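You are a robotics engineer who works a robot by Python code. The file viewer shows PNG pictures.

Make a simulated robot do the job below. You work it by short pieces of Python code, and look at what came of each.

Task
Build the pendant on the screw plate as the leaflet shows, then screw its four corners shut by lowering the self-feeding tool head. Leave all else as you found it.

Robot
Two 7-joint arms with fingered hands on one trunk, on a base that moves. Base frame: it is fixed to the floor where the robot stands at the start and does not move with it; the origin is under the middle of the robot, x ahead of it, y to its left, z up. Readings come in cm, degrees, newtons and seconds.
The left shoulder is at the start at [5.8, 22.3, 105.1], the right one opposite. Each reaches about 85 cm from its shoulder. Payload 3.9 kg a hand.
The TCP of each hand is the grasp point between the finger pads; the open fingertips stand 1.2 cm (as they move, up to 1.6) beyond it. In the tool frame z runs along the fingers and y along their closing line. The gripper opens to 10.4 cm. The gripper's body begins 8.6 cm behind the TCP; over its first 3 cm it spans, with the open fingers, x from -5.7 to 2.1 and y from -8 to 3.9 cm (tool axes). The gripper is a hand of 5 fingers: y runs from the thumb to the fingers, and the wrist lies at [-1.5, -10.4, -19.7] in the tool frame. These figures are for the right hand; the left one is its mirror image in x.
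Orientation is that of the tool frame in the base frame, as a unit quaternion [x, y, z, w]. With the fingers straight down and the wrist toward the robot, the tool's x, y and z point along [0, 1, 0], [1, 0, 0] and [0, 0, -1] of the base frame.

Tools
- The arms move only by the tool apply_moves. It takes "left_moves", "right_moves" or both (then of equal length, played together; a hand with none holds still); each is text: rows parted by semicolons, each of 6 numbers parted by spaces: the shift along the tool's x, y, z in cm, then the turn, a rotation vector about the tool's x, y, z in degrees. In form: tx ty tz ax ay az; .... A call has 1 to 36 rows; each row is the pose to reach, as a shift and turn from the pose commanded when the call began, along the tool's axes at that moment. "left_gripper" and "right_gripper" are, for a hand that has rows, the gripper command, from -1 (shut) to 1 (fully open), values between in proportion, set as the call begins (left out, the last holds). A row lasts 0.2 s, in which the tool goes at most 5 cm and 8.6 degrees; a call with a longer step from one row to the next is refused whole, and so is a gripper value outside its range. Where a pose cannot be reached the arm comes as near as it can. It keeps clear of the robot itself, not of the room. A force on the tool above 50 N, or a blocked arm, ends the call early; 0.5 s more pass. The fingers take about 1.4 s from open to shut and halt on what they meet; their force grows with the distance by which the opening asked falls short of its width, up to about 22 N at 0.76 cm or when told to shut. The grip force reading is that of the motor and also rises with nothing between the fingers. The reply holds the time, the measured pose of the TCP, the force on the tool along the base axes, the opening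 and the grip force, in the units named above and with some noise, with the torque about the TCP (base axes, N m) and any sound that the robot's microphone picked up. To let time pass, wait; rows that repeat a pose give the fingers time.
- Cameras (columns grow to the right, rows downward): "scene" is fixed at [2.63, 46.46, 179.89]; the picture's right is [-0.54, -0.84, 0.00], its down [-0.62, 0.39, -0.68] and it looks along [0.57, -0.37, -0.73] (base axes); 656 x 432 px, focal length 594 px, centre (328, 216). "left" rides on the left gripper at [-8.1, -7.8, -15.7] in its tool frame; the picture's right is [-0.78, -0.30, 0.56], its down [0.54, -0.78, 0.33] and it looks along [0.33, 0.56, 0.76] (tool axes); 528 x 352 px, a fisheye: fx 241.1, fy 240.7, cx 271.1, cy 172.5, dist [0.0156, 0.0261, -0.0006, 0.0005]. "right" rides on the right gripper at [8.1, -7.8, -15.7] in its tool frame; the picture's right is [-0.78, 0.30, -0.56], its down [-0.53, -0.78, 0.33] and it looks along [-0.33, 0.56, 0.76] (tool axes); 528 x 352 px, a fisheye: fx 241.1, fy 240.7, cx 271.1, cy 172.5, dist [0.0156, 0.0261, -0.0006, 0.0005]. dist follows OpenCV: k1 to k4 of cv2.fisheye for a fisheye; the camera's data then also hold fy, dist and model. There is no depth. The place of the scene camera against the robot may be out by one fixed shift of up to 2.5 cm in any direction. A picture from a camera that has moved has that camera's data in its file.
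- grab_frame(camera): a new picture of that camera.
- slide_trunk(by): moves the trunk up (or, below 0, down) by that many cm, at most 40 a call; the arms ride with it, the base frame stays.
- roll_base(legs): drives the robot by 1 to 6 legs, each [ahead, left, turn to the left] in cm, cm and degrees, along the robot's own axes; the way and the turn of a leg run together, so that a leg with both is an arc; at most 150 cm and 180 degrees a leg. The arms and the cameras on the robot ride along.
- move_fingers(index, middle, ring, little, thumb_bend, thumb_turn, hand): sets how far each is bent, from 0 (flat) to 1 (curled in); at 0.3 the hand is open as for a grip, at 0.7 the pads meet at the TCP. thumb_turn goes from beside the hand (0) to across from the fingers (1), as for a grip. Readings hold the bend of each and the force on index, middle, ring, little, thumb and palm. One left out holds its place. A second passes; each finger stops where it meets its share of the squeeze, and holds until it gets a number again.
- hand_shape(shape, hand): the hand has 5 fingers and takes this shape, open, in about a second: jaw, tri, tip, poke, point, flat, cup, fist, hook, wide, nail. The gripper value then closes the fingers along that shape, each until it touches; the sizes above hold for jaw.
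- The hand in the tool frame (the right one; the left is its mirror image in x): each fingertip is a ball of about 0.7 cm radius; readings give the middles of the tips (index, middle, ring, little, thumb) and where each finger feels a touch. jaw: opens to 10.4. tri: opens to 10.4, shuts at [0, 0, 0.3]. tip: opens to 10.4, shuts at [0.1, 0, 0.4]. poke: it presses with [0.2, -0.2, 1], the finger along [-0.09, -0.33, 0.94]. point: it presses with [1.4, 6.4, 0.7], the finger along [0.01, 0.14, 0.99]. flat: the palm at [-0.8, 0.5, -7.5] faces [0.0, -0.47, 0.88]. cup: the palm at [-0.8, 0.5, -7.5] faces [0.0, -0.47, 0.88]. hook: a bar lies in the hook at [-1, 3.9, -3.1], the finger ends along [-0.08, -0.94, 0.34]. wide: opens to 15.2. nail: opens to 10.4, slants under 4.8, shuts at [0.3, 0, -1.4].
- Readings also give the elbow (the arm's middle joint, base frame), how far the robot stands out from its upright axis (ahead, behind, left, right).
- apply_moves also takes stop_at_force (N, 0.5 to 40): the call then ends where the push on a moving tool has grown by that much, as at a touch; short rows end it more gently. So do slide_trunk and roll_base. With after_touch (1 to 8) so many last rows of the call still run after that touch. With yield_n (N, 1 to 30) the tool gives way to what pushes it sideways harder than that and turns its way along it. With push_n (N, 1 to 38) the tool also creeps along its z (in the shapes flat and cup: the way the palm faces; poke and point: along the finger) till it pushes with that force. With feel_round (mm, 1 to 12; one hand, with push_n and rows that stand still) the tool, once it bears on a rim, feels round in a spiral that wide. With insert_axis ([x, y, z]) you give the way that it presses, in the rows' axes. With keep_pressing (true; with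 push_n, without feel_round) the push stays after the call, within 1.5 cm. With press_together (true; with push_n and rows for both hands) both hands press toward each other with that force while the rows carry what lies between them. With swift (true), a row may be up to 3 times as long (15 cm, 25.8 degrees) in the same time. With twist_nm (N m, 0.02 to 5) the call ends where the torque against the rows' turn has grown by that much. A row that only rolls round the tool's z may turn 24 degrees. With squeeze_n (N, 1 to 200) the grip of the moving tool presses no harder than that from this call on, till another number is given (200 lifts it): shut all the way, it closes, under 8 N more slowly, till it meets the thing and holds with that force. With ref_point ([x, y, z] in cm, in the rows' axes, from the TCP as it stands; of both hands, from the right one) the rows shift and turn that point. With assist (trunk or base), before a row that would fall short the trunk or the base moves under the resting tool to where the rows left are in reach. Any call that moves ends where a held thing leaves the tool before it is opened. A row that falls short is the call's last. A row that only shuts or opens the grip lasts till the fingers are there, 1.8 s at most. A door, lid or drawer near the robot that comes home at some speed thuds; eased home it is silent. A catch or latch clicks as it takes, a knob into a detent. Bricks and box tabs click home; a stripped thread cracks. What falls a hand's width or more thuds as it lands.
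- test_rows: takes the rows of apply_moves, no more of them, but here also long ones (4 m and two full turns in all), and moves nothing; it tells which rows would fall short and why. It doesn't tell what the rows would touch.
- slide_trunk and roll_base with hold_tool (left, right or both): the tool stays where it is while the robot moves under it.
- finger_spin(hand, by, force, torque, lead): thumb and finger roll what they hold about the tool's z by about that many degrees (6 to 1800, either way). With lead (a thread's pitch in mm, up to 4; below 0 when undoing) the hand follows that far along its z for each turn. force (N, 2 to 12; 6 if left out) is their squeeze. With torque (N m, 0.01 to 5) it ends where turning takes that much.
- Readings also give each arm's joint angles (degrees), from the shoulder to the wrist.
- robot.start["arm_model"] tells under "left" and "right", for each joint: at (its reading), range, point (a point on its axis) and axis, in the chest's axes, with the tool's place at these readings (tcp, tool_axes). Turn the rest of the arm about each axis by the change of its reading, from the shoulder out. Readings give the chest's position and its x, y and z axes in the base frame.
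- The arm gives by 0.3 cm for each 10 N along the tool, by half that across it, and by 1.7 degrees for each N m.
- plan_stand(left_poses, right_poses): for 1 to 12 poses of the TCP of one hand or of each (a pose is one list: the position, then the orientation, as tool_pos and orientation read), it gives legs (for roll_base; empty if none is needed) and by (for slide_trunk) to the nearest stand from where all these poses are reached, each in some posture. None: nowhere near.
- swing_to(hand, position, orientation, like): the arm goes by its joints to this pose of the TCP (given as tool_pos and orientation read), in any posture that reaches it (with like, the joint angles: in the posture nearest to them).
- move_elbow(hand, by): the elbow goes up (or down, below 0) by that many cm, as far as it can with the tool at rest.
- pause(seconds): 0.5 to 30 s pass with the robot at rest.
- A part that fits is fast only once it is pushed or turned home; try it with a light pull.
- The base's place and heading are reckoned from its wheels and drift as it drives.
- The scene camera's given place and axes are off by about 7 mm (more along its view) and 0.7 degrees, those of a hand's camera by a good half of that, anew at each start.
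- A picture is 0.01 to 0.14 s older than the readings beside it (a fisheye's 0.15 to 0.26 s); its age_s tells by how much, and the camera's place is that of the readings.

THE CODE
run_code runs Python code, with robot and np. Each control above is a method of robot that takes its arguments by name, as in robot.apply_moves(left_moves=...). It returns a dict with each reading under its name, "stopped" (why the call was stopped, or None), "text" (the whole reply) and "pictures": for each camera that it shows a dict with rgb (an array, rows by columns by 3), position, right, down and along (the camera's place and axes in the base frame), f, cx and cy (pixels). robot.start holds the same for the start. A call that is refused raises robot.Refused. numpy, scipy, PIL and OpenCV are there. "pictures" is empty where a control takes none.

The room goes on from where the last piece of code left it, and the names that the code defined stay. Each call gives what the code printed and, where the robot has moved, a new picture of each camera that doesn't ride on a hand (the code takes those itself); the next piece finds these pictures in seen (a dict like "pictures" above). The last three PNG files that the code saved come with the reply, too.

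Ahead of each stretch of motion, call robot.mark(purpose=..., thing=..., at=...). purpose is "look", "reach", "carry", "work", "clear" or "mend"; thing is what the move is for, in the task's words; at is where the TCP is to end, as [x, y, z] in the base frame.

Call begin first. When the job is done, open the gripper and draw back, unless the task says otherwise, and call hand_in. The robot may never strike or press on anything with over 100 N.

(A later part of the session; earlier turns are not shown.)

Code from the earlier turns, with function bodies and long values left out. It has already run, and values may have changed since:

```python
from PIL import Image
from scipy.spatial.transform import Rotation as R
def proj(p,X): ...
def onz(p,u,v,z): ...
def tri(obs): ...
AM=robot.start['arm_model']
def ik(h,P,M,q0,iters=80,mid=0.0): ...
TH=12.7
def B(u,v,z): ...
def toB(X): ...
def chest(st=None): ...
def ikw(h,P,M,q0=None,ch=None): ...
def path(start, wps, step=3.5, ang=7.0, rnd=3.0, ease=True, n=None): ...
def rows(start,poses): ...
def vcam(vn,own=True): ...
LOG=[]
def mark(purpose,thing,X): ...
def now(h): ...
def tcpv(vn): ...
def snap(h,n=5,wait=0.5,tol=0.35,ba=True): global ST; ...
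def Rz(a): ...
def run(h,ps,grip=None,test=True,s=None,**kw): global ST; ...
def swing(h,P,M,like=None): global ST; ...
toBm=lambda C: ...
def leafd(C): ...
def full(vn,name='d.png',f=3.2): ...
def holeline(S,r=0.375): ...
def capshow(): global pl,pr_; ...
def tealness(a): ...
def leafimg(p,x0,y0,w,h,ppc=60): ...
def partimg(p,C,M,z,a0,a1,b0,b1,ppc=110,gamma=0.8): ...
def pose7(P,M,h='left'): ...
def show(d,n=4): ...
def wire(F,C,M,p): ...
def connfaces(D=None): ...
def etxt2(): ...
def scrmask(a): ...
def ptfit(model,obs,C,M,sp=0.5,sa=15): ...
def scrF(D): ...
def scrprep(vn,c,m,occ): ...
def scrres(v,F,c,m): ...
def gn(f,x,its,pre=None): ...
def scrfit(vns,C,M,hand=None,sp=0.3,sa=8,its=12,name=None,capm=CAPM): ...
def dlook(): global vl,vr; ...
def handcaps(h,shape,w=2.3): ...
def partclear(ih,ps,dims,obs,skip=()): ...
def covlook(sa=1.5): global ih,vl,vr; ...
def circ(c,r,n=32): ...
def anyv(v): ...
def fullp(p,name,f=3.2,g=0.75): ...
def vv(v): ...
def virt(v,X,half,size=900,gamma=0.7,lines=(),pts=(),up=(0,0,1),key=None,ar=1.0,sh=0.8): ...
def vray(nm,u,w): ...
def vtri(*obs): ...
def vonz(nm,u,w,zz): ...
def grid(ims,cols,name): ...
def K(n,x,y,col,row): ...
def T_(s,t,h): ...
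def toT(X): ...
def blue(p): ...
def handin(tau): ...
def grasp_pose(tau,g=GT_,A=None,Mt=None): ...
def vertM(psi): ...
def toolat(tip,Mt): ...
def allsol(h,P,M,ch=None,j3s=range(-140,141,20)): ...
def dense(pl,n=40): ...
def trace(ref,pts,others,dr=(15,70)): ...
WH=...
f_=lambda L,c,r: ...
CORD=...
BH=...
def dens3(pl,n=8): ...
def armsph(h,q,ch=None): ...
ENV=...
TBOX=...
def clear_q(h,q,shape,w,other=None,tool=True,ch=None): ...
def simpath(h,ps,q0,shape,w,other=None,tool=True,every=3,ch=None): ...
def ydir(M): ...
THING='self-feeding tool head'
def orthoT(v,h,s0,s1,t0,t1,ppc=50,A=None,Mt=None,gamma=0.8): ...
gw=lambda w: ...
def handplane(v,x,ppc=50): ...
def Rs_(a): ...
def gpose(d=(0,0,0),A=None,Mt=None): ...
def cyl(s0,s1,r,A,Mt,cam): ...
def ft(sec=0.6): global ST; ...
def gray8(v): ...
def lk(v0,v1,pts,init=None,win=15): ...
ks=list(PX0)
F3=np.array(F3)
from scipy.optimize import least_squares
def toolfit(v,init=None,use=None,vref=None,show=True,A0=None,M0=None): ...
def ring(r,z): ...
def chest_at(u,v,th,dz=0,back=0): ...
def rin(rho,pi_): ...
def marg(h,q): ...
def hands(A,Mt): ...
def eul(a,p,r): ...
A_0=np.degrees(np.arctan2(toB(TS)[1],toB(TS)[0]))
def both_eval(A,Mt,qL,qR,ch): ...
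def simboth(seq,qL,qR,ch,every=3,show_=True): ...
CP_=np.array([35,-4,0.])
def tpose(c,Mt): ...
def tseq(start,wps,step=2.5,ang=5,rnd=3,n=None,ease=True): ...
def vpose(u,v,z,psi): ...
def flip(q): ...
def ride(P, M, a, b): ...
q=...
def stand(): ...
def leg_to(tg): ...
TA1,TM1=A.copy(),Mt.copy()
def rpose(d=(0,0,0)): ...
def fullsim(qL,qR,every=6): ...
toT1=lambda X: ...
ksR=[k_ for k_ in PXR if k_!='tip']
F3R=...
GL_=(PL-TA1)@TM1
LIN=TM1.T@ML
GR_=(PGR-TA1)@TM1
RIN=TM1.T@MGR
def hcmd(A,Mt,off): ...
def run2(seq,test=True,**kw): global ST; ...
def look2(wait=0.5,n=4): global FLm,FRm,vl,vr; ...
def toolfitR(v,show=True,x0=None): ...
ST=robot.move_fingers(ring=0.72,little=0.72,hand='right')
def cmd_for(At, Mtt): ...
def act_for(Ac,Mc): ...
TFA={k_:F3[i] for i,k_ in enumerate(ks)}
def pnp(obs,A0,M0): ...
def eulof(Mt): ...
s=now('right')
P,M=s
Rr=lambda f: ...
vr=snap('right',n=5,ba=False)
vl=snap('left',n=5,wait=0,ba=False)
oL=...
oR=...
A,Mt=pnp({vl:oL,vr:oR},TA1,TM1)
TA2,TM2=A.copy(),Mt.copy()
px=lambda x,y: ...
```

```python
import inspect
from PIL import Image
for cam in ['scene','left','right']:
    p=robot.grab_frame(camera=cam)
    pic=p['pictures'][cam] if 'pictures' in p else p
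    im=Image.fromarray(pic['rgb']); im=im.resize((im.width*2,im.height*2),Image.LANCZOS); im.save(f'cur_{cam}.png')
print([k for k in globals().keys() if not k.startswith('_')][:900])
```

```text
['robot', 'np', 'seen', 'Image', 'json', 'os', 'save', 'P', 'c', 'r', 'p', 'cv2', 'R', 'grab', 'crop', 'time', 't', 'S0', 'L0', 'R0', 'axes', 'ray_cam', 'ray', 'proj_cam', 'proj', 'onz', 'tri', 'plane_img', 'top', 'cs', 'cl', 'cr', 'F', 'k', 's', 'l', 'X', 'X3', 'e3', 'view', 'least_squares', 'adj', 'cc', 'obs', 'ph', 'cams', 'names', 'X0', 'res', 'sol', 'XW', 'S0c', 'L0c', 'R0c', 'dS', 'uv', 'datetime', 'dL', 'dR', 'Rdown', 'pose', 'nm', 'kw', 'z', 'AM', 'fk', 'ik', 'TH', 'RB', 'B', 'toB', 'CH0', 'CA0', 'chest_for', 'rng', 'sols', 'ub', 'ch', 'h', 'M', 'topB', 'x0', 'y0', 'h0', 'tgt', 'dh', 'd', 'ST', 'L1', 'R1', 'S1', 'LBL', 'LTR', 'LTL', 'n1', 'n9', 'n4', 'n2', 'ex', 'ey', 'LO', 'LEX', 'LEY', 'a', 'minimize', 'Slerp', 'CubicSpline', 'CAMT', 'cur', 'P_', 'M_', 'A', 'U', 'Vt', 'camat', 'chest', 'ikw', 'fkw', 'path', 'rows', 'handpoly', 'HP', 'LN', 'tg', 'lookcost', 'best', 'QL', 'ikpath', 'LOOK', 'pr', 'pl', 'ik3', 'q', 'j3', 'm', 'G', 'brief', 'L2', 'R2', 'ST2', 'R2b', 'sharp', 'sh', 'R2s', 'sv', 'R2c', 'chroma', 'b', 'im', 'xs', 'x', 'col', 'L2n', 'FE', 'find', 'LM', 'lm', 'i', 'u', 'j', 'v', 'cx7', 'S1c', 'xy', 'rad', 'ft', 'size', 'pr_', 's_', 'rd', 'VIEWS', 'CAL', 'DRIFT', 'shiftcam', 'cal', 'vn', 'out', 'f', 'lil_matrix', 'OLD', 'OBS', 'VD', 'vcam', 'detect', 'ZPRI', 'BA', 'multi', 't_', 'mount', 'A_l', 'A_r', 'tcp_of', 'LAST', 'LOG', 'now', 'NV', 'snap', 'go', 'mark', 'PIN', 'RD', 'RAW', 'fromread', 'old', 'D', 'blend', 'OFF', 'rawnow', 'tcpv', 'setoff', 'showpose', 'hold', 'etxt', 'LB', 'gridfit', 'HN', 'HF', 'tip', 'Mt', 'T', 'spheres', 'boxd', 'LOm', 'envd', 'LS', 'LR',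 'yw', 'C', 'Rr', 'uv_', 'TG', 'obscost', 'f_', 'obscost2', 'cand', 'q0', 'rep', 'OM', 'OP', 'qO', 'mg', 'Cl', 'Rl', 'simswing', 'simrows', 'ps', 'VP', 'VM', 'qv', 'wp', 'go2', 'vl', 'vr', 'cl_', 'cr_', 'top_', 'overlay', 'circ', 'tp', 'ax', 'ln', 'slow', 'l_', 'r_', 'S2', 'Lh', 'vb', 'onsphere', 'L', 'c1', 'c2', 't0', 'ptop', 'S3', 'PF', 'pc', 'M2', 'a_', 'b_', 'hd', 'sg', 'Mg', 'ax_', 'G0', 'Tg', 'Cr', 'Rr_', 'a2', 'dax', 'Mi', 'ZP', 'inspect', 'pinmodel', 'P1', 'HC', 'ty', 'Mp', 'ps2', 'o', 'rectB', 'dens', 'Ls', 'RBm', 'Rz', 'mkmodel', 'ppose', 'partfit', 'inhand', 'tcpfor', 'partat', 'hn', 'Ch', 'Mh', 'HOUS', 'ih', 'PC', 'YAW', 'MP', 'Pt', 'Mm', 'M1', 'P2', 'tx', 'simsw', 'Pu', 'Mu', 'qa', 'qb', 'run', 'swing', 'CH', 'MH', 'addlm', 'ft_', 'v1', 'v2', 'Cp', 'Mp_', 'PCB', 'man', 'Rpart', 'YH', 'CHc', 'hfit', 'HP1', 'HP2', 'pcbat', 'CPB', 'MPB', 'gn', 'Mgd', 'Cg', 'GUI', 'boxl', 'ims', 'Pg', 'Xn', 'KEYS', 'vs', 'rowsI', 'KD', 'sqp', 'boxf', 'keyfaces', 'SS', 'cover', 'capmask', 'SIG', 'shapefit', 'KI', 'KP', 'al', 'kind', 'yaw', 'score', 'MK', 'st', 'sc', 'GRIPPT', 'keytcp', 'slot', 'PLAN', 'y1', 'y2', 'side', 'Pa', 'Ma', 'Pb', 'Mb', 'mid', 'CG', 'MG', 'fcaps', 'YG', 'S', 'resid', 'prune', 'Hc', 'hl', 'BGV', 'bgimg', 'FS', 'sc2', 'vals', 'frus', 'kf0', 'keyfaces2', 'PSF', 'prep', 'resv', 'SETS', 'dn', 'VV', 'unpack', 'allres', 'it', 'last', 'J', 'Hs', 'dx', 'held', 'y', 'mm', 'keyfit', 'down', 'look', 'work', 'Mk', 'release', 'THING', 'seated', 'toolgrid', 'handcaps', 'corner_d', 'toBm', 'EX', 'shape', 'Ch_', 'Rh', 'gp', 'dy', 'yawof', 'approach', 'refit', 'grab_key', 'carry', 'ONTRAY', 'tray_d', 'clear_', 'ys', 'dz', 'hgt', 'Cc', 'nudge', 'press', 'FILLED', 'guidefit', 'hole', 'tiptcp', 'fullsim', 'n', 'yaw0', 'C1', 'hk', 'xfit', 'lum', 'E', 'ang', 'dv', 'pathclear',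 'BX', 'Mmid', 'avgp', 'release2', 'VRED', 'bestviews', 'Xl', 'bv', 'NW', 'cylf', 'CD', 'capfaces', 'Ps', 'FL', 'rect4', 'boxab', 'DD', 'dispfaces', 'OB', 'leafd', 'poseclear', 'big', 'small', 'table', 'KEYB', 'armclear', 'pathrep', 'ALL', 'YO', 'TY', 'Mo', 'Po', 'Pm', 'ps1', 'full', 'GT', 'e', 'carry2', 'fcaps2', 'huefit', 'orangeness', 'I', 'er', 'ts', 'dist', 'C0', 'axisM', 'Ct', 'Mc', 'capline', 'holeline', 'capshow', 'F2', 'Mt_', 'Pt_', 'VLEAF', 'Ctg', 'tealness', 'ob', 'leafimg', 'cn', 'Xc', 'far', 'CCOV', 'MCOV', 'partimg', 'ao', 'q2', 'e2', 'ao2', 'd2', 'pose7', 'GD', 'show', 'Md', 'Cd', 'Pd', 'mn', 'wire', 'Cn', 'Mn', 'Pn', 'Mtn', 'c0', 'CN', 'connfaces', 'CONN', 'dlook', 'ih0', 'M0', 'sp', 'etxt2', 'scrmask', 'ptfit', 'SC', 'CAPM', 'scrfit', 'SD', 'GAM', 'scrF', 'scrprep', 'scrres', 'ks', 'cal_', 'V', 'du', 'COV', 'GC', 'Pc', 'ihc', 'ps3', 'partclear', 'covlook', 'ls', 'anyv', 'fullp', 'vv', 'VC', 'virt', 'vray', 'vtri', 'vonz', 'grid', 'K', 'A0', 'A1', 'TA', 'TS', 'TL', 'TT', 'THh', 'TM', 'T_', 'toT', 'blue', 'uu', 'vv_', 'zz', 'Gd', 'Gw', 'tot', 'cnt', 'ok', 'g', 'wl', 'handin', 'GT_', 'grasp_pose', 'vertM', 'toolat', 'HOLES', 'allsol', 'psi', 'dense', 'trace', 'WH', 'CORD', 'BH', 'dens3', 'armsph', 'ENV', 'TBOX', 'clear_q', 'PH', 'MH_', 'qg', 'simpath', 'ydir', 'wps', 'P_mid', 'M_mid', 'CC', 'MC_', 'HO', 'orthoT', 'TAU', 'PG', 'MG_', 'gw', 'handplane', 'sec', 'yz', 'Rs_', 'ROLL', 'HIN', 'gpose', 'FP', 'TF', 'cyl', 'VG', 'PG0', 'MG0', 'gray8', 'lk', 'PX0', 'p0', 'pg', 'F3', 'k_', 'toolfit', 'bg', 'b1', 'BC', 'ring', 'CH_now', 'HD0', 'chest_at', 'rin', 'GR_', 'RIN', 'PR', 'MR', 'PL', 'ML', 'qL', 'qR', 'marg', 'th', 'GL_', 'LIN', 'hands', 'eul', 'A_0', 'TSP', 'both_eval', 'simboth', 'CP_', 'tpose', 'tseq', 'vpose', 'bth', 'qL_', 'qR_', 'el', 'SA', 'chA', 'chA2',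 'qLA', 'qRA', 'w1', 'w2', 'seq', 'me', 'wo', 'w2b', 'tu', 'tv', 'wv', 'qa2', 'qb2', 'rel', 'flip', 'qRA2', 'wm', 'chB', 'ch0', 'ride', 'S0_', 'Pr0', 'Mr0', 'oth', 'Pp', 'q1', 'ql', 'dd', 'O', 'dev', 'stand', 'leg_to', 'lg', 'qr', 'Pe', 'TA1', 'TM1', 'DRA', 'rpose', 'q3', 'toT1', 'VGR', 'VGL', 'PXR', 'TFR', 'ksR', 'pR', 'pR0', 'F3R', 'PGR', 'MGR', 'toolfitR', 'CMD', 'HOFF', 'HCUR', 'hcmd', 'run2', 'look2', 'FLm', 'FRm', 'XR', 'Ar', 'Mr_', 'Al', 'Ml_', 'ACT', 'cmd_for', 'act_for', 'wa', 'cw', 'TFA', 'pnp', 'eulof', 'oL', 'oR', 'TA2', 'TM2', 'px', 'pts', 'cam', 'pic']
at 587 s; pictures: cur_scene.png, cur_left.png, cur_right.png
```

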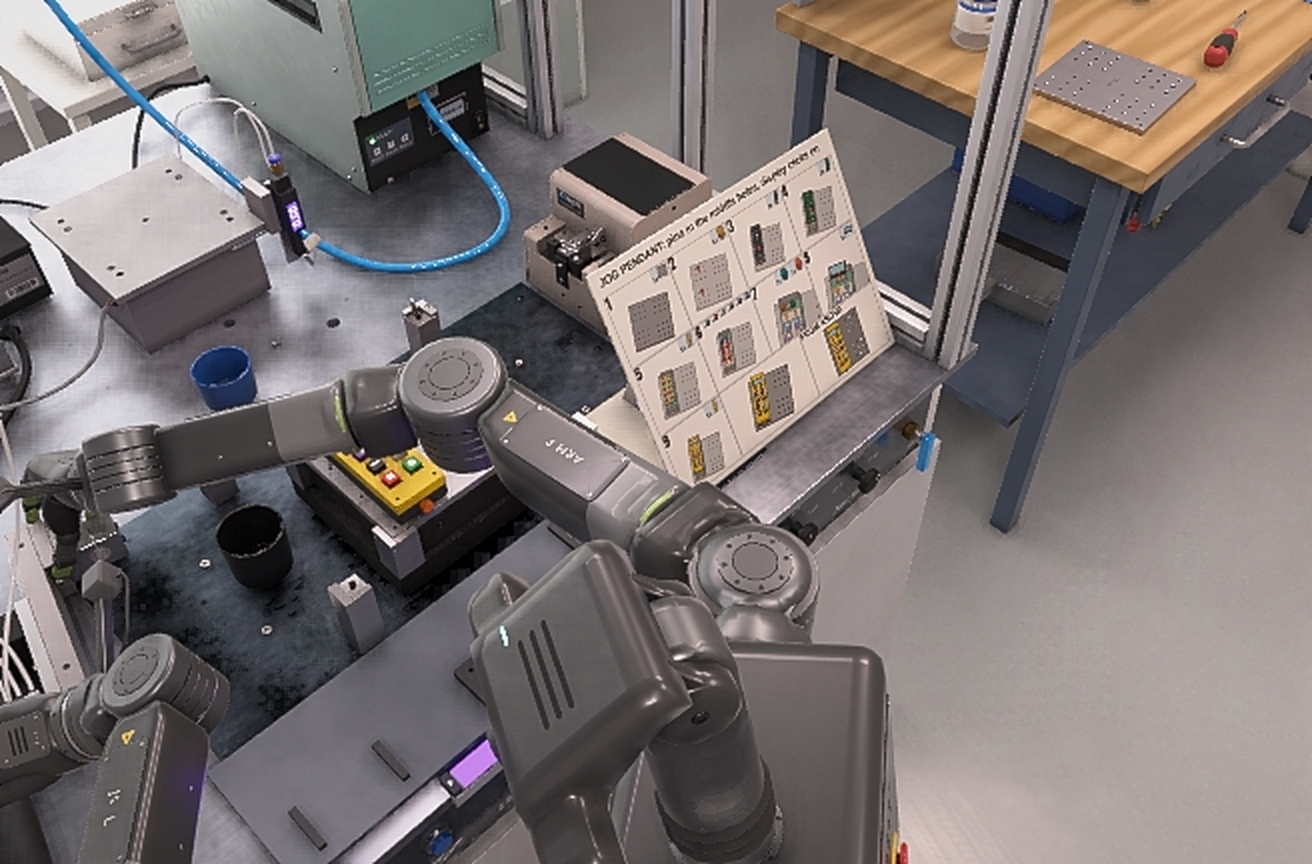

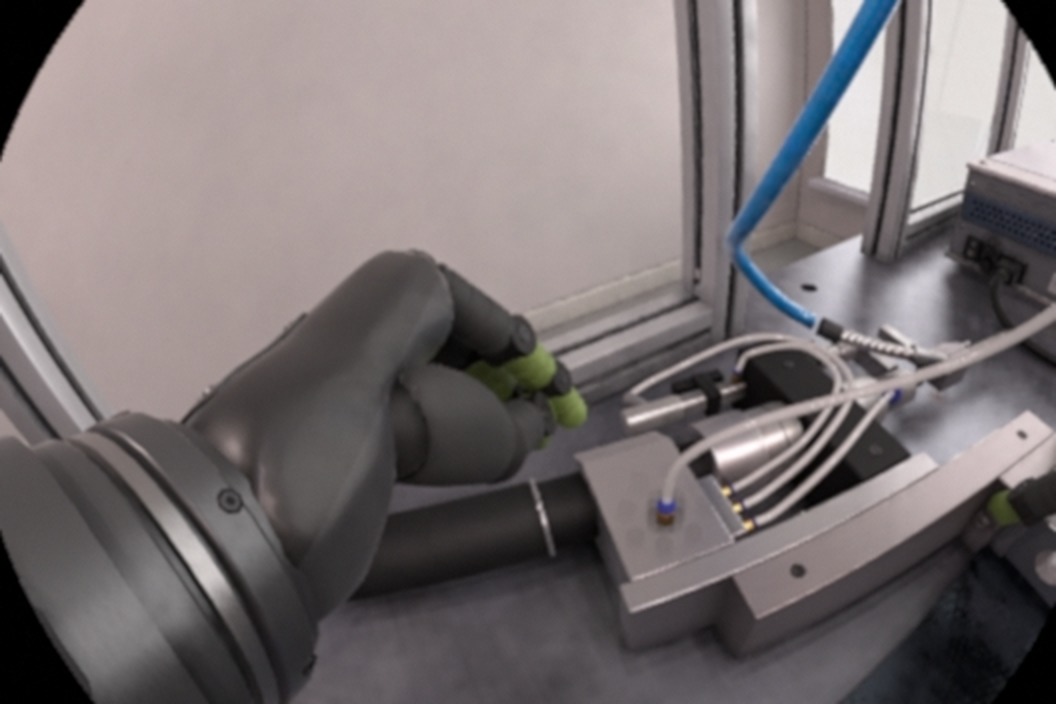

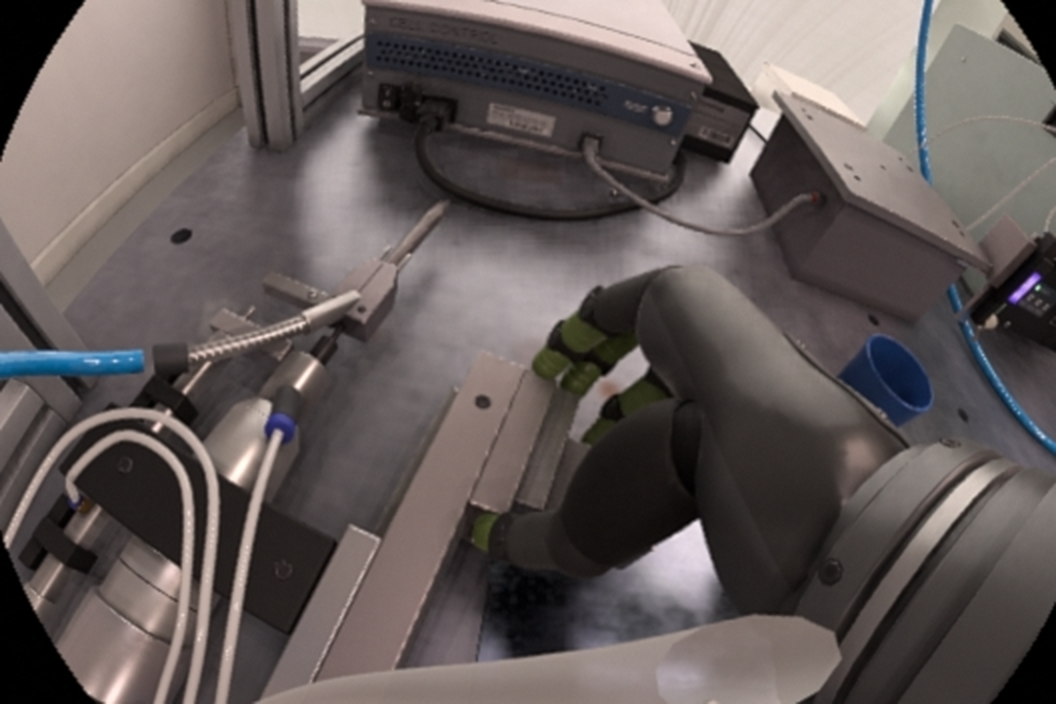

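```python
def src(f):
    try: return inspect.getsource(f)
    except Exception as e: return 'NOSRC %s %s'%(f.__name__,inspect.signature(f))
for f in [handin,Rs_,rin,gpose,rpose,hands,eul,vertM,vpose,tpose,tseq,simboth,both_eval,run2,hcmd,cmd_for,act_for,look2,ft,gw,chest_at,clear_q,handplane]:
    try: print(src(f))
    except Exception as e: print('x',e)
print(len(LOG),type(LOG[-1]))
print(handin(33).round(2), handin(0).round(2), LIN.round(2), RIN.round(2), GL_, GR_)
```

```text
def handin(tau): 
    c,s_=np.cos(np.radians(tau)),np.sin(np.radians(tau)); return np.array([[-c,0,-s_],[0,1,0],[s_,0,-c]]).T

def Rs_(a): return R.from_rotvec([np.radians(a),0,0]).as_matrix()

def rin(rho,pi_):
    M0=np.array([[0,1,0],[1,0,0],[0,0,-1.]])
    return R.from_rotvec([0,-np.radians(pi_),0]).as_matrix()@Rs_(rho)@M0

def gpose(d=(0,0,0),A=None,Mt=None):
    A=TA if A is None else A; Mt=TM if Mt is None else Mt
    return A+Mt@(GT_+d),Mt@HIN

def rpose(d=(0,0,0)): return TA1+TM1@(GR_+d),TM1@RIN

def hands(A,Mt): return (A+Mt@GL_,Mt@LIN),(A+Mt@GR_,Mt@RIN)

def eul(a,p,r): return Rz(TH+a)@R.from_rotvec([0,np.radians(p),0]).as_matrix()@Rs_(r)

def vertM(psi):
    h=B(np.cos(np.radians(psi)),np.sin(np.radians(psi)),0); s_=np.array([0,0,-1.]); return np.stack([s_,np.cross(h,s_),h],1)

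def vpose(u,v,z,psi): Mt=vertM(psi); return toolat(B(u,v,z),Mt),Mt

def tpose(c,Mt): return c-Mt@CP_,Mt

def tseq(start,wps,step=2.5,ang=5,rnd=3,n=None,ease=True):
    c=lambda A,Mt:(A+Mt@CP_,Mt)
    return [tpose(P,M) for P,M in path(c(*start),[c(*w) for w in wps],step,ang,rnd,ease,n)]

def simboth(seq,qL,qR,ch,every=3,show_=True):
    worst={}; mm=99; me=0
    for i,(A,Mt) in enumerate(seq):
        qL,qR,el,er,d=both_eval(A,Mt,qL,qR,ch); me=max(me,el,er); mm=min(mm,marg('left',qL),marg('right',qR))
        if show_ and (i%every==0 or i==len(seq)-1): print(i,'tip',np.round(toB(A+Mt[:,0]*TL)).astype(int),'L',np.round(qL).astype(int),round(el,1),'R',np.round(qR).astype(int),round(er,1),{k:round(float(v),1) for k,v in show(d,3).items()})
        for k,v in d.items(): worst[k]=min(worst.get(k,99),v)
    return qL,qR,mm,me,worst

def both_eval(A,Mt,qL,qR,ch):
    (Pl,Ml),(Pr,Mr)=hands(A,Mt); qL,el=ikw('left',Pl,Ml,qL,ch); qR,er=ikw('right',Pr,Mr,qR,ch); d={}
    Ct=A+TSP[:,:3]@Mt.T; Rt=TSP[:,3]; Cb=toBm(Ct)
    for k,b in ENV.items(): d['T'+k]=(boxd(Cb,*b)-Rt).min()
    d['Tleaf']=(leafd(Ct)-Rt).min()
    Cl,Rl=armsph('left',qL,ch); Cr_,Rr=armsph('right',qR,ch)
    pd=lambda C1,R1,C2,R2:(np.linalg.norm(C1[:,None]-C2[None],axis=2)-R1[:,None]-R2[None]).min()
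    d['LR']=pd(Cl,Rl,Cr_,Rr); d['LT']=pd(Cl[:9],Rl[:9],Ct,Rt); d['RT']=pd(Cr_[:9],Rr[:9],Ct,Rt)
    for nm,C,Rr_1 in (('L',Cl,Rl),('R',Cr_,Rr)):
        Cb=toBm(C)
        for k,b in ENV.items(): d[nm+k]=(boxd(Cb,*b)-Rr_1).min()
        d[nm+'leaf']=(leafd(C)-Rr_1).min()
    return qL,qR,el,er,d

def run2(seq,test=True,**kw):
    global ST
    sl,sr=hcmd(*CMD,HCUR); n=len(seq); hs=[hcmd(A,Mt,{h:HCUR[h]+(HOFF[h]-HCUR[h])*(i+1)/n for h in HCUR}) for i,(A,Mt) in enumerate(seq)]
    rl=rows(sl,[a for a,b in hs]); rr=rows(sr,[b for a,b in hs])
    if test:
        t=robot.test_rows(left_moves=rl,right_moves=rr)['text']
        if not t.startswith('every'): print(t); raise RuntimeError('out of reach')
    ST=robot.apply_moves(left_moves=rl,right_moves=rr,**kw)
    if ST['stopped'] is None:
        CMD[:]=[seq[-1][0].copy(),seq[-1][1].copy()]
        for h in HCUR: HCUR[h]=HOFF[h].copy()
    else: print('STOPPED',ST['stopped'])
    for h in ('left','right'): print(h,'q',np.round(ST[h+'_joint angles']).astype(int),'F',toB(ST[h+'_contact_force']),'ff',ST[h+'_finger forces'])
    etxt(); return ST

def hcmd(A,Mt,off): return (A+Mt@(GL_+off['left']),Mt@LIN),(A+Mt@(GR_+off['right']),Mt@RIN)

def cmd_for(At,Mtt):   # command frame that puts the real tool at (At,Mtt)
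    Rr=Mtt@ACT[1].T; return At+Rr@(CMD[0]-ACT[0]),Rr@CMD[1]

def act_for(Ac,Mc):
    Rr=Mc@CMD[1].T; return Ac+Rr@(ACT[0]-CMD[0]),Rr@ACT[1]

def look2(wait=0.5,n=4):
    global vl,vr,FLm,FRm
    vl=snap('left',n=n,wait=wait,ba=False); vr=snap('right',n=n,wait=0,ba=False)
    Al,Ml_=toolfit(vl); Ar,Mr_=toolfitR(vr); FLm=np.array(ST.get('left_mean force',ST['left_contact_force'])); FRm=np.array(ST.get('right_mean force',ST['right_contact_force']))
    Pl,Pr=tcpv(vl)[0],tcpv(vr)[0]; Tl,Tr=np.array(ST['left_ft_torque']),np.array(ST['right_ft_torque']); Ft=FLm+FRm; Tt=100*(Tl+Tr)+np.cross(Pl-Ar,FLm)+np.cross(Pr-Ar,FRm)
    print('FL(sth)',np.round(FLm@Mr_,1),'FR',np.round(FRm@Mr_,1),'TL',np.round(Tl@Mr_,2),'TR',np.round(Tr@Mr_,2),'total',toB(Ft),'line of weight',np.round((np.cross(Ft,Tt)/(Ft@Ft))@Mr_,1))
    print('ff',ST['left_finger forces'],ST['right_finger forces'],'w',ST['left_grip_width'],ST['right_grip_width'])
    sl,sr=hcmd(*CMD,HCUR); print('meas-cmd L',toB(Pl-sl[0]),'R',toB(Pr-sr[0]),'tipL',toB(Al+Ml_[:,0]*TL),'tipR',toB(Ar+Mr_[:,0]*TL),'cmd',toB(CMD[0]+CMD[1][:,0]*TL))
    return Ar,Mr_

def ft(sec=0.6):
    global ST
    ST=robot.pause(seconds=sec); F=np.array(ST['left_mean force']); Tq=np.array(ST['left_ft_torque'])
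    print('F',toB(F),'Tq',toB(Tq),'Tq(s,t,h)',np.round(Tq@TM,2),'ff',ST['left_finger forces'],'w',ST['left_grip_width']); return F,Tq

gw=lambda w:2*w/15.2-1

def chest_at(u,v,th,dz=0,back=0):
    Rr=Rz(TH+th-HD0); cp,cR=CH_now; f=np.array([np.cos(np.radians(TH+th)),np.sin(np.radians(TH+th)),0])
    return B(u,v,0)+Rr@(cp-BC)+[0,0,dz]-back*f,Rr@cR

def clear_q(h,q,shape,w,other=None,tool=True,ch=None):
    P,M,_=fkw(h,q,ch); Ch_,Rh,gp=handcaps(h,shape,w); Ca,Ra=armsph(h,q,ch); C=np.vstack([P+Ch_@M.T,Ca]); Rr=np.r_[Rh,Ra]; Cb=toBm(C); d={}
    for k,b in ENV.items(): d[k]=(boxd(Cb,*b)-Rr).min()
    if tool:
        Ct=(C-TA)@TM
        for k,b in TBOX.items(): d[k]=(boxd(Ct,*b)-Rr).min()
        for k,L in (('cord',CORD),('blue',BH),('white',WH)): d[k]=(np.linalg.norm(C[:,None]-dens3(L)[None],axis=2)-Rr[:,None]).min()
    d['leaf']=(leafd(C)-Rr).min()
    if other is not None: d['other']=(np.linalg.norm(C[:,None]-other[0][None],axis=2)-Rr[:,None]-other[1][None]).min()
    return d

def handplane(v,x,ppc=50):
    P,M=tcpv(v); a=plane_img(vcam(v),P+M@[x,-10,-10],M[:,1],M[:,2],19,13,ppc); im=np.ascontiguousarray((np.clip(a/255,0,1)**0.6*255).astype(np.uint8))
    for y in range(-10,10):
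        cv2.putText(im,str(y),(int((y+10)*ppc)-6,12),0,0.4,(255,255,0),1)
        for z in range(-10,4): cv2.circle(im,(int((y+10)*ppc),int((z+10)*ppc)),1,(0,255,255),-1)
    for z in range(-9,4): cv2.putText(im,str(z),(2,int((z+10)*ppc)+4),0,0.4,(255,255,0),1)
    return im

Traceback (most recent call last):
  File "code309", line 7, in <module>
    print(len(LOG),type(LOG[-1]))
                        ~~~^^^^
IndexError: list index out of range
at 587 s; pictures: none, as the robot has not moved
```

```python
np.set_printoptions(suppress=True,linewidth=170)
print(LIN.round(2), RIN.round(2), GL_, GR_, CP_)
print(ST['text'])
print('WH',toBm(np.array(WH)).round(0)); print('CORD',toBm(np.array(CORD)).round(0)); print('BH',toBm(np.array(BH)).round(0))
print(ENV); print(TBOX)
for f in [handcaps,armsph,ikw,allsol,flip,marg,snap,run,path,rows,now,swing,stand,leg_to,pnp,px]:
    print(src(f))
```

```text
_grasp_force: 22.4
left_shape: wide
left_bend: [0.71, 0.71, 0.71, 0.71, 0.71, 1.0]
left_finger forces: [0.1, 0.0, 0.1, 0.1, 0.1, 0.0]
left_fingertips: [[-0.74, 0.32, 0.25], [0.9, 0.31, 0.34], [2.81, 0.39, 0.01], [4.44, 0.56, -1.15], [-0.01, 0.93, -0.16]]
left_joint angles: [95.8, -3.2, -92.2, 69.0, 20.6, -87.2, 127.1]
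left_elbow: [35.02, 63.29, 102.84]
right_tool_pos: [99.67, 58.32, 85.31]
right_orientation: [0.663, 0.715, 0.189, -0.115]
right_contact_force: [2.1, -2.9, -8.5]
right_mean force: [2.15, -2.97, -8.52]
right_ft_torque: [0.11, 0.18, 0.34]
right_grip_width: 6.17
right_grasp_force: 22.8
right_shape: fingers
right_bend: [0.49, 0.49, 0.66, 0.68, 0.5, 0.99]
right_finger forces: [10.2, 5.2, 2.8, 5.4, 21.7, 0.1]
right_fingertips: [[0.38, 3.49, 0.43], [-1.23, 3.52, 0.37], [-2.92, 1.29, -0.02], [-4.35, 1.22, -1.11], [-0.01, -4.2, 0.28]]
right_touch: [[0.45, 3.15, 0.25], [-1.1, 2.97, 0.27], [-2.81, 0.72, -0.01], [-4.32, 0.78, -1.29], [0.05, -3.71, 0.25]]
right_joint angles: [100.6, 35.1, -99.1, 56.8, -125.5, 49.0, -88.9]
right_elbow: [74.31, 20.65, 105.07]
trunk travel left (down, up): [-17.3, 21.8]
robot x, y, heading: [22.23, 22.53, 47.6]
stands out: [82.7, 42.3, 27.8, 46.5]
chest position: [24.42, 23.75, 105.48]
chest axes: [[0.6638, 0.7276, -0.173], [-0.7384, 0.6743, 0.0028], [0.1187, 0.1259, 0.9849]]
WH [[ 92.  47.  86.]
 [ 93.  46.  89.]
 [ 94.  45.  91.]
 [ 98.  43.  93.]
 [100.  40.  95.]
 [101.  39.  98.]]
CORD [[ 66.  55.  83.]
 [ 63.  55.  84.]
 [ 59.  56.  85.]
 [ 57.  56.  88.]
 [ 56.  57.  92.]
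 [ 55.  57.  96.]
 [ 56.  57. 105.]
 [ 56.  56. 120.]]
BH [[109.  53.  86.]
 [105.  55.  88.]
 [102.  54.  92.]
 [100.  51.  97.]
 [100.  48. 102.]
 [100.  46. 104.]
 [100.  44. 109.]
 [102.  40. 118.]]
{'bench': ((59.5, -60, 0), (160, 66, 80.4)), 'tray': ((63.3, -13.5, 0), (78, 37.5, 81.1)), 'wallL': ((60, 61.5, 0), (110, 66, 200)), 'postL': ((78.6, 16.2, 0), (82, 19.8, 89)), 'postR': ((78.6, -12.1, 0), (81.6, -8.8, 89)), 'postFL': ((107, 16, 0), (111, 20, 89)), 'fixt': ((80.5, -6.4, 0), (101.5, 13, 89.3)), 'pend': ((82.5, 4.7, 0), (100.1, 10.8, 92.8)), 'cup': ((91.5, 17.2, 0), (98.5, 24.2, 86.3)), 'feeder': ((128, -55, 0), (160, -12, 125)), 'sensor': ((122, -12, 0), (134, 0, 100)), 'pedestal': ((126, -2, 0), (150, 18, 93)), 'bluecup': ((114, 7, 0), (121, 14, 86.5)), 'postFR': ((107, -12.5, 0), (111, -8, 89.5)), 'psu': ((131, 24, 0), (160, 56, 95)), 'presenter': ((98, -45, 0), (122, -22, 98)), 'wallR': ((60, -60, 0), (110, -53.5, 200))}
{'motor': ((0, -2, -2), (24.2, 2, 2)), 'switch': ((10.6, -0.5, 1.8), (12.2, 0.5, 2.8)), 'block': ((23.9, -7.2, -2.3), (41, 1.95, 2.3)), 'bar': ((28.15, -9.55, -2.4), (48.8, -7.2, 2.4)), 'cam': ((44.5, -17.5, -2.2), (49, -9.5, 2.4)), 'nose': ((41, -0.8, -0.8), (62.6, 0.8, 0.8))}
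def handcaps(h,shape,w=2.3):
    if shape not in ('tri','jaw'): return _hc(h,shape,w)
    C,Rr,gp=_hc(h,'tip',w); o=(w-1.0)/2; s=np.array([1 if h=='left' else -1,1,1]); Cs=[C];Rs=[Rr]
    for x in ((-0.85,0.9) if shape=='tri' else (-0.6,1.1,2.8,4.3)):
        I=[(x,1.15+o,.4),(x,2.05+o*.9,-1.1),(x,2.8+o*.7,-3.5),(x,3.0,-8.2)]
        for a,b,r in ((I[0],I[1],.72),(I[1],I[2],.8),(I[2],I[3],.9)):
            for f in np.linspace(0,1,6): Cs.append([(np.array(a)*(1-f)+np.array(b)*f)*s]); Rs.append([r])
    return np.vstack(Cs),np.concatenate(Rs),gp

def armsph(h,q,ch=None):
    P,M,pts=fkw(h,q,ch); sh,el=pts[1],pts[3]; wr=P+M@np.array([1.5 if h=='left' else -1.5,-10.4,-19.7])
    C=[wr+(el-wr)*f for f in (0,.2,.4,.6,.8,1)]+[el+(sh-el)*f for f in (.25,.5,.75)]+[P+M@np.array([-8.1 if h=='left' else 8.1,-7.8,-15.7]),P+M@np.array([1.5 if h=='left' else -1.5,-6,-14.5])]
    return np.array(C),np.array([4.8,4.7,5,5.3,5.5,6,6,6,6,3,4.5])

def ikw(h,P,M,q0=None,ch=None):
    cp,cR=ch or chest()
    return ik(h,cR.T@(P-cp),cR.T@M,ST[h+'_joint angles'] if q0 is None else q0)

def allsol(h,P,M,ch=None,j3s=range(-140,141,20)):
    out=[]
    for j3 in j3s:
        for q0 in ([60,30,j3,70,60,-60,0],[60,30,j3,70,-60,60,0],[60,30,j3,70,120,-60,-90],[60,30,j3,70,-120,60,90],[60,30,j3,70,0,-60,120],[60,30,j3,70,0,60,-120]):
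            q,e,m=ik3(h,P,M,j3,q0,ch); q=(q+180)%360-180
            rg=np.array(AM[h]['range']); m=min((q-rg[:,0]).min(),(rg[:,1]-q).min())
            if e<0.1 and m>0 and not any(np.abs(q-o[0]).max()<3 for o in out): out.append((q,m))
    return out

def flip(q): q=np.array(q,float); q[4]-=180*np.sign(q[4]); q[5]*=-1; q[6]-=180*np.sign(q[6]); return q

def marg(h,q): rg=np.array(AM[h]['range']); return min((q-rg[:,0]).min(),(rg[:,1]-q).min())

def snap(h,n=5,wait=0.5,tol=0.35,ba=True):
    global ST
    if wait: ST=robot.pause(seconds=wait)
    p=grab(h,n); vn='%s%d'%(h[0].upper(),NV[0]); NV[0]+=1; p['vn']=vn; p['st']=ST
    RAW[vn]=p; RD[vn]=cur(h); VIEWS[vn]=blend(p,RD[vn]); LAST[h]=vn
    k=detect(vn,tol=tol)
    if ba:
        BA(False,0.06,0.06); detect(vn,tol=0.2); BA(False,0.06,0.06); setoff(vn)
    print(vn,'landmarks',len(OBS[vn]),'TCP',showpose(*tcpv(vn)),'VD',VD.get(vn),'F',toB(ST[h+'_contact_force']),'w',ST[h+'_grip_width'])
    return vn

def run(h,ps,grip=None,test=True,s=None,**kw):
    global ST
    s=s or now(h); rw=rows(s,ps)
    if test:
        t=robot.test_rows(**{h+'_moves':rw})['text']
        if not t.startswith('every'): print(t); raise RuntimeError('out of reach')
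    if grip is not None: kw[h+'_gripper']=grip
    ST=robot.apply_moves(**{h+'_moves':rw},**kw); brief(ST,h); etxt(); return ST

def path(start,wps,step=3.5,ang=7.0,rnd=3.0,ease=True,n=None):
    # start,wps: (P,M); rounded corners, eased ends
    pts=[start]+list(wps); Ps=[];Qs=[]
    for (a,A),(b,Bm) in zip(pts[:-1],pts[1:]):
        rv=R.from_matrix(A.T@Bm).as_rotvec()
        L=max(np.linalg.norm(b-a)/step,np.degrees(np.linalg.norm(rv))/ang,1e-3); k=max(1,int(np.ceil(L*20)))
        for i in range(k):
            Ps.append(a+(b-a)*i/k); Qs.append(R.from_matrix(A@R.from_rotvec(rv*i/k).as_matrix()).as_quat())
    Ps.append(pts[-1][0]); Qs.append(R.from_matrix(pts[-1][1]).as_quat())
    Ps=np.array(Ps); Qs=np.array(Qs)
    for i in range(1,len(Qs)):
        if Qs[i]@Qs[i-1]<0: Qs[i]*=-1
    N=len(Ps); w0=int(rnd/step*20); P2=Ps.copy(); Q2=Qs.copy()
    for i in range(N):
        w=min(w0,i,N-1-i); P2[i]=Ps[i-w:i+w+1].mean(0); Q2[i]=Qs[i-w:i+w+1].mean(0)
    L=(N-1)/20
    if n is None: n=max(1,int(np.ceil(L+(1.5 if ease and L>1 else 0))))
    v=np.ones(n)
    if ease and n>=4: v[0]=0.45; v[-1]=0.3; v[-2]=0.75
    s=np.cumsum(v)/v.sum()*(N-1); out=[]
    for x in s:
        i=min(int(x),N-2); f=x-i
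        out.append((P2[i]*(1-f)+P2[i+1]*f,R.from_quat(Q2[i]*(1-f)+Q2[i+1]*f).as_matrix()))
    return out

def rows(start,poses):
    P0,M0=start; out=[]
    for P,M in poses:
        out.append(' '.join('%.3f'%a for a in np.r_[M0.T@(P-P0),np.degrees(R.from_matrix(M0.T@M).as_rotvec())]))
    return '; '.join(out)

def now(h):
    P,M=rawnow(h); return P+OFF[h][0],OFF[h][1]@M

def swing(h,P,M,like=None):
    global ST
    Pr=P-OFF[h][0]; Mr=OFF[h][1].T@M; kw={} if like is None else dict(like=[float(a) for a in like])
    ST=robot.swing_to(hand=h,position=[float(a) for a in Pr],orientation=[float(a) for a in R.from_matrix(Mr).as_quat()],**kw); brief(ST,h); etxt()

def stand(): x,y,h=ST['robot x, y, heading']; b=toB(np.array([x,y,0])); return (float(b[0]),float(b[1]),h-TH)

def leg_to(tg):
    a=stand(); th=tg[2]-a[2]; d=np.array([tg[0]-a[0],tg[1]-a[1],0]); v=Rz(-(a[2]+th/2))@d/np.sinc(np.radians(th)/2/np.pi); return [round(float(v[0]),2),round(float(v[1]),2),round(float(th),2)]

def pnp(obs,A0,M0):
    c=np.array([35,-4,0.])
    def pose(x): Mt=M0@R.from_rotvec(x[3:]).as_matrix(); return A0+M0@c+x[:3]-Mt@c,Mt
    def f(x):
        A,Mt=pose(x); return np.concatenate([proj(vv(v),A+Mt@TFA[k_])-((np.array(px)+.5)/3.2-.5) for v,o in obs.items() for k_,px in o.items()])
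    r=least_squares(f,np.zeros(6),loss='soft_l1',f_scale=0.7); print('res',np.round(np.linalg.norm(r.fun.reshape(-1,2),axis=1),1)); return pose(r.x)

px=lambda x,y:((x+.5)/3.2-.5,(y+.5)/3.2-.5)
at 587 s; pictures: none, as the robot has not moved
```

```python
print(LIN.round(2),GL_,GR_,CP_)
Pr,Mr=now('right'); Pl,Ml=now('left')
print('right in tool',np.round((Pr-TA2)@TM2,2),np.round(np.degrees(R.from_matrix((TM2@RIN).T@Mr).as_rotvec()),1))
print('tips',np.round((Pr+np.array(ST['right_fingertips'])@Mr.T-TA2)@TM2,2))
print('planned tips',np.round(GR_+np.array(ST['right_fingertips'])@RIN.T,2))
print('left in tool',np.round((Pl-TA2)@TM2,2)); print(toB(TA2),eulof(TM2),A_0,toB(TA1),eulof(TM1))
qL=np.array(ST['left_joint angles']); qR=np.array(ST['right_joint angles'])
for tau in (0,5,10,15,20):
  for phi in (-10,0,10):
    Li=Rs_(phi)@handin(tau); out=[]
    for du in (0,-15,-29):
        A=TA2+B(du,0,0); P=A+TM2@np.array([22,0,-1.3]); q,e=ikw('left',P,TM2@Li,qL if du==0 else q); out.append((np.round(q).astype(int).tolist(),round(e,1)))
    print(tau,phi,out)
print(np.array(AM['left']['range']).T)
```

```text
[[-0.84  0.    0.55]
 [ 0.11  0.98  0.16]
 [-0.54  0.2  -0.82]] [22.58  0.23 -0.54] [ 46.7  -10.62  -0.25] [35. -4.  0.]
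right in tool [ 47.12 -11.01   2.17] [-0.4 10.7 -1.3]
tips [[ 50.6  -10.41   2.37]
 [ 50.74 -11.89   1.74]
 [ 48.61 -13.63   1.1 ]
 [ 48.53 -15.39   1.46]
 [ 42.98 -10.99   1.42]]
planned tips [[ 50.2  -10.13  -0.21]
 [ 50.27 -11.7   -0.55]
 [ 48.06 -13.44  -0.84]
 [ 47.93 -15.11  -0.17]
 [ 42.55 -10.57  -0.97]]
left in tool [22.81 -0.4   6.86]
[65.91 54.86 82.93] [-11.19  -0.04  -0.91] -9.737896398521213 [66.8  54.55 82.75] [-9.74 -0.02  0.14]
0 -10 [([98, -16, -90, 27, 62, -82, 88], np.float64(2.4)), ([98, 11, -90, 80, 64, -99, 112], np.float64(0.0)), ([96, 30, -90, 116, 66, -106, 127], np.float64(0.0))]
0 0 [([96, -19, -90, 26, 51, -84, 92], np.float64(1.7)), ([95, 8, -90, 83, 53, -106, 115], np.float64(0.0)), ([98, 25, -95, 118, 61, -111, 133], np.float64(0.0))]
0 10 [([94, -16, -90, 37, 39, -88, 99], np.float64(2.3)), ([92, 5, -90, 85, 42, -112, 116], np.float64(0.0)), ([105, 19, -106, 119, 60, -112, 142], np.float64(0.0))]
5 -10 [([97, -15, -90, 29, 62, -80, 92], np.float64(1.4)), ([98, 13, -91, 85, 63, -96, 117], np.float64(0.0)), ([97, 32, -91, 119, 64, -103, 131], np.float64(0.0))]
5 0 [([96, -18, -90, 28, 51, -82, 95], np.float64(0.7)), ([95, 11, -90, 88, 52, -103, 119], np.float64(0.0)), ([94, 28, -91, 122, 55, -113, 134], np.float64(0.0))]
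5 10 [([94, -21, -90, 29, 39, -85, 99], np.float64(0.4)), ([91, 8, -90, 89, 40, -110, 119], np.float64(0.0)), ([104, 21, -106, 123, 56, -111, 145], np.float64(0.0))]
10 -10 [([95, -17, -80, 25, 52, -80, 91], np.float64(0.0)), ([89, 15, -80, 90, 52, -100, 116], np.float64(0.0)), ([84, 34, -78, 123, 54, -109, 128], np.float64(0.0))]
10 0 [([94, -16, -85, 33, 44, -83, 99], np.float64(0.0)), ([90, 13, -85, 92, 45, -104, 120], np.float64(0.0)), ([94, 30, -92, 125, 51, -110, 137], np.float64(0.0))]
10 10 [([93, -17, -90, 37, 38, -85, 105], np.float64(0.0)), ([91, 10, -90, 94, 38, -108, 123], np.float64(0.0)), ([100, 24, -103, 126, 49, -113, 145], np.float64(0.0))]
15 -10 [([93, -10, -80, 38, 50, -80, 100], np.float64(0.0)), ([88, 18, -80, 94, 49, -97, 121], np.float64(0.0)), ([84, 36, -79, 126, 51, -106, 132], np.float64(0.0))]
15 0 [([93, -10, -85, 44, 42, -82, 106], np.float64(0.0)), ([89, 16, -85, 96, 42, -101, 124], np.float64(0.0)), ([86, 32, -85, 128, 43, -112, 135], np.float64(0.0))]
15 10 [([92, -12, -90, 47, 35, -85, 111], np.float64(0.0)), ([90, 13, -91, 98, 35, -106, 127], np.float64(0.0)), ([97, 27, -101, 129, 43, -113, 146], np.float64(0.0))]
20 -10 [([91, -5, -79, 47, 47, -79, 106], np.float64(0.0)), ([87, 20, -80, 98, 47, -95, 125], np.float64(0.0)), ([83, 38, -79, 129, 48, -103, 135], np.float64(0.0))]
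20 0 [([91, -6, -84, 52, 40, -81, 112], np.float64(0.0)), ([88, 18, -85, 100, 39, -99, 128], np.float64(0.0)), ([85, 34, -86, 131, 39, -109, 138], np.float64(0.0))]
20 10 [([91, -8, -90, 54, 33, -83, 116], np.float64(0.0)), ([89, 15, -91, 101, 32, -103, 130], np.float64(0.0)), ([97, 28, -103, 132, 38, -111, 149], np.float64(0.0))]
[[ -66.  -23. -147.    2. -164. -115. -172.]
 [ 170.  147.  147.  144.  164.  115.  172.]]
at 587 s; pictures: none, as the robot has not moved
```

```python
GL_old,LIN_old=GL_.copy(),LIN.copy()
def setL(phi,tau,s_c=22.0,hp=(0,0,-1.3)):
    global GL_,LIN
    LIN=Rs_(phi)@handin(tau); GL_=np.array([s_c,0,0])-LIN@np.array(hp)
qL=np.array(ST['left_joint angles']); qR=np.array(ST['right_joint angles'])
SA=stand(); print(SA)
setL(0,10)
chA=chest_at(*SA); chA2=chest_at(*SA,dz=15)
print(np.round(chA[0]-chest()[0],2))
w1=tpose(TA2+TM2@CP_+[0,0,3],TM2); w2=tpose(B(94,40,96),eul(A_0-3,10,2))
seq=tseq((TA2,TM2),[w1,w2]); a=simboth(seq,qL,qR,chA,2); print(a[2:4])
wm=tpose(B(86,34,118),eul(-38,48,30)); wv=vpose(80,37,97,245)
up=(w2[0]+[0,0,15],w2[1])
seq=tseq(up,[wm,wv]); a=simboth(seq,a[0],a[1],chA2,2); print(a[2:4])
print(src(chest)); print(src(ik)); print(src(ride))
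```

```text
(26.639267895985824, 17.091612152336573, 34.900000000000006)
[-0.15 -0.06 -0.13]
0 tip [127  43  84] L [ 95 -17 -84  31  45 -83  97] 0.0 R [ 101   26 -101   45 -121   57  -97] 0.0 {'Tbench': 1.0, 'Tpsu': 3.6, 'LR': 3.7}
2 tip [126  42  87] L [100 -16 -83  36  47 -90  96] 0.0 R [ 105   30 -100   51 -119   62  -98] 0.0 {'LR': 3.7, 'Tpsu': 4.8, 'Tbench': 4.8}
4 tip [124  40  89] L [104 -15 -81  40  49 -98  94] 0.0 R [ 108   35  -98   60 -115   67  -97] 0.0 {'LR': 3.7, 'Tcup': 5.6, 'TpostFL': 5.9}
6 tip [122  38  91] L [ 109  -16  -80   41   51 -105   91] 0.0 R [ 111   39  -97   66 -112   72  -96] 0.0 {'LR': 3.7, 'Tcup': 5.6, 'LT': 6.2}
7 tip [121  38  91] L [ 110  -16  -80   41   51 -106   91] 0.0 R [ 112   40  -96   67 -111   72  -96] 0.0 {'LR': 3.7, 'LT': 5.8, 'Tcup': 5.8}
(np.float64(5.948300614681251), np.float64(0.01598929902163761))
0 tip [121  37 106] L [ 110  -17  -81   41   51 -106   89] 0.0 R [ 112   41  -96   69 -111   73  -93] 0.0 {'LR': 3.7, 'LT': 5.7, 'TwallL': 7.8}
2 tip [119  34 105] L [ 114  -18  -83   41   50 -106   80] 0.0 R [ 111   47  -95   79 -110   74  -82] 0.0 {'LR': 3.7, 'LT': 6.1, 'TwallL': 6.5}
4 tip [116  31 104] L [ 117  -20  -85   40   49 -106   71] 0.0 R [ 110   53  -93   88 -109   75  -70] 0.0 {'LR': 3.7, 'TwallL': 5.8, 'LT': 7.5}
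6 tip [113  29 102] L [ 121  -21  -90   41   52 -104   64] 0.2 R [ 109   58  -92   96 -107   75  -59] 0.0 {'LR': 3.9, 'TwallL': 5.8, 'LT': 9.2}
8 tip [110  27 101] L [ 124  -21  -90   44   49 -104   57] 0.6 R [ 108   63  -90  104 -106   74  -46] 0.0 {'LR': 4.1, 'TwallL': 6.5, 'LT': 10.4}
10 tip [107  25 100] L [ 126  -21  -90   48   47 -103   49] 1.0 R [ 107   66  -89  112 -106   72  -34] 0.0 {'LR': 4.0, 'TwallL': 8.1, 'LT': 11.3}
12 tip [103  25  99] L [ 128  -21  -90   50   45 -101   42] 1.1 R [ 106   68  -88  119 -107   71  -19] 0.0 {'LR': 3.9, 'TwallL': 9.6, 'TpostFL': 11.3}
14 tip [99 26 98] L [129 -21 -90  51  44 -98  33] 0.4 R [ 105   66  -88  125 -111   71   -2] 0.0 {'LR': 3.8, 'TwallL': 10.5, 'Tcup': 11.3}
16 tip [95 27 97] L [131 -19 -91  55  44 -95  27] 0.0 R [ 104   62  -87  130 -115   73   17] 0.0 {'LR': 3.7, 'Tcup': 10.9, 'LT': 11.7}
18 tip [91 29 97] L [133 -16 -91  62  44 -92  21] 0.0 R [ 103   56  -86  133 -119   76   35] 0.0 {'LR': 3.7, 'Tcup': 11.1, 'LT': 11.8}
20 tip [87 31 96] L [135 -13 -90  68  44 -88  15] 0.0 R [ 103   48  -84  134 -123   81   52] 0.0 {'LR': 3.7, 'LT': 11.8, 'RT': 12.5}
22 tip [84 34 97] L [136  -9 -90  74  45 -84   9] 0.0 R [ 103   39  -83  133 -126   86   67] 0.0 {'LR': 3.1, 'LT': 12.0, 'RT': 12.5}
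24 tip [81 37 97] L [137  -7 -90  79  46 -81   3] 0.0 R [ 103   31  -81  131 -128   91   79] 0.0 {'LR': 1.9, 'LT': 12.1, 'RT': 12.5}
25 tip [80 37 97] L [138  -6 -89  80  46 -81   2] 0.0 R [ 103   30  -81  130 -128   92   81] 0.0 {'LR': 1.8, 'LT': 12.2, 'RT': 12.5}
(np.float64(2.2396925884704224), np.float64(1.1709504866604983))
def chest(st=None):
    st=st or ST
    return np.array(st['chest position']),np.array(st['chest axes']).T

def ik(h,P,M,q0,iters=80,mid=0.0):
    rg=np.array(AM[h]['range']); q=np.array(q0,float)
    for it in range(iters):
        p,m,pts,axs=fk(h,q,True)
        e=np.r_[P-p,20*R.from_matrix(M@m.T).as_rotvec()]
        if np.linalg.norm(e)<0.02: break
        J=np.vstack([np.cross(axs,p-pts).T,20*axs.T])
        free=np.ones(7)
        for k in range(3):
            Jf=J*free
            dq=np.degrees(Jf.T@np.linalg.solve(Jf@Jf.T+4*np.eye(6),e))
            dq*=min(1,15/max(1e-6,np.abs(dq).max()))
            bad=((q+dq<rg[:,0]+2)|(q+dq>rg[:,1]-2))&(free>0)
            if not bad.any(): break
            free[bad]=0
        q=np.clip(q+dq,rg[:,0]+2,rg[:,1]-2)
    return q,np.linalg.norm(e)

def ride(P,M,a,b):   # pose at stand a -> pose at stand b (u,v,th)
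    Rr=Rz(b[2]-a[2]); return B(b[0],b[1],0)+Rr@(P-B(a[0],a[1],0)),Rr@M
at 587 s; pictures: none, as the robot has not moved
```

```python
setL(3,10,22.2,(0,0,-1.1))
TM3=eul(-11.19,0,0); TA3=TA2.copy(); TA3[2]=82.78
Pr,Mr=now('right')
mark('mend','tool head',TA3+TM3@GR_) if False else None
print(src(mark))
Pg=TA3+TM3@GR_; Mg=TM3@RIN
mark('reach','tool head',Pg)
run('right',[(Pr+[0,0,-0.2],Mr),(Pr+[0,0,-0.45],Mr),(Pr+[0,0,-0.45],Mr)],s=(Pr,Mr))
print(ST['right_finger forces'],ST['right_fingertips'])
```

```text
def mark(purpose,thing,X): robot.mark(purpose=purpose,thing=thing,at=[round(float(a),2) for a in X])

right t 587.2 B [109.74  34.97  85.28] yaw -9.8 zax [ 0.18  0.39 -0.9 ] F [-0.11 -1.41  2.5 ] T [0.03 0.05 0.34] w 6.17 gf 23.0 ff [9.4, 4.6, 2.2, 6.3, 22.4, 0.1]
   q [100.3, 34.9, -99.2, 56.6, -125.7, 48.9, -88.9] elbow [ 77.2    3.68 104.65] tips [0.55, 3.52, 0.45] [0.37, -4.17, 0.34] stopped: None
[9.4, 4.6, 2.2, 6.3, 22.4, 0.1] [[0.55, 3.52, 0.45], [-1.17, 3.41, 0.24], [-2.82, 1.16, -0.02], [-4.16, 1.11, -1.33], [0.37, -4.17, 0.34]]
at 588 s; pictures: scene
```

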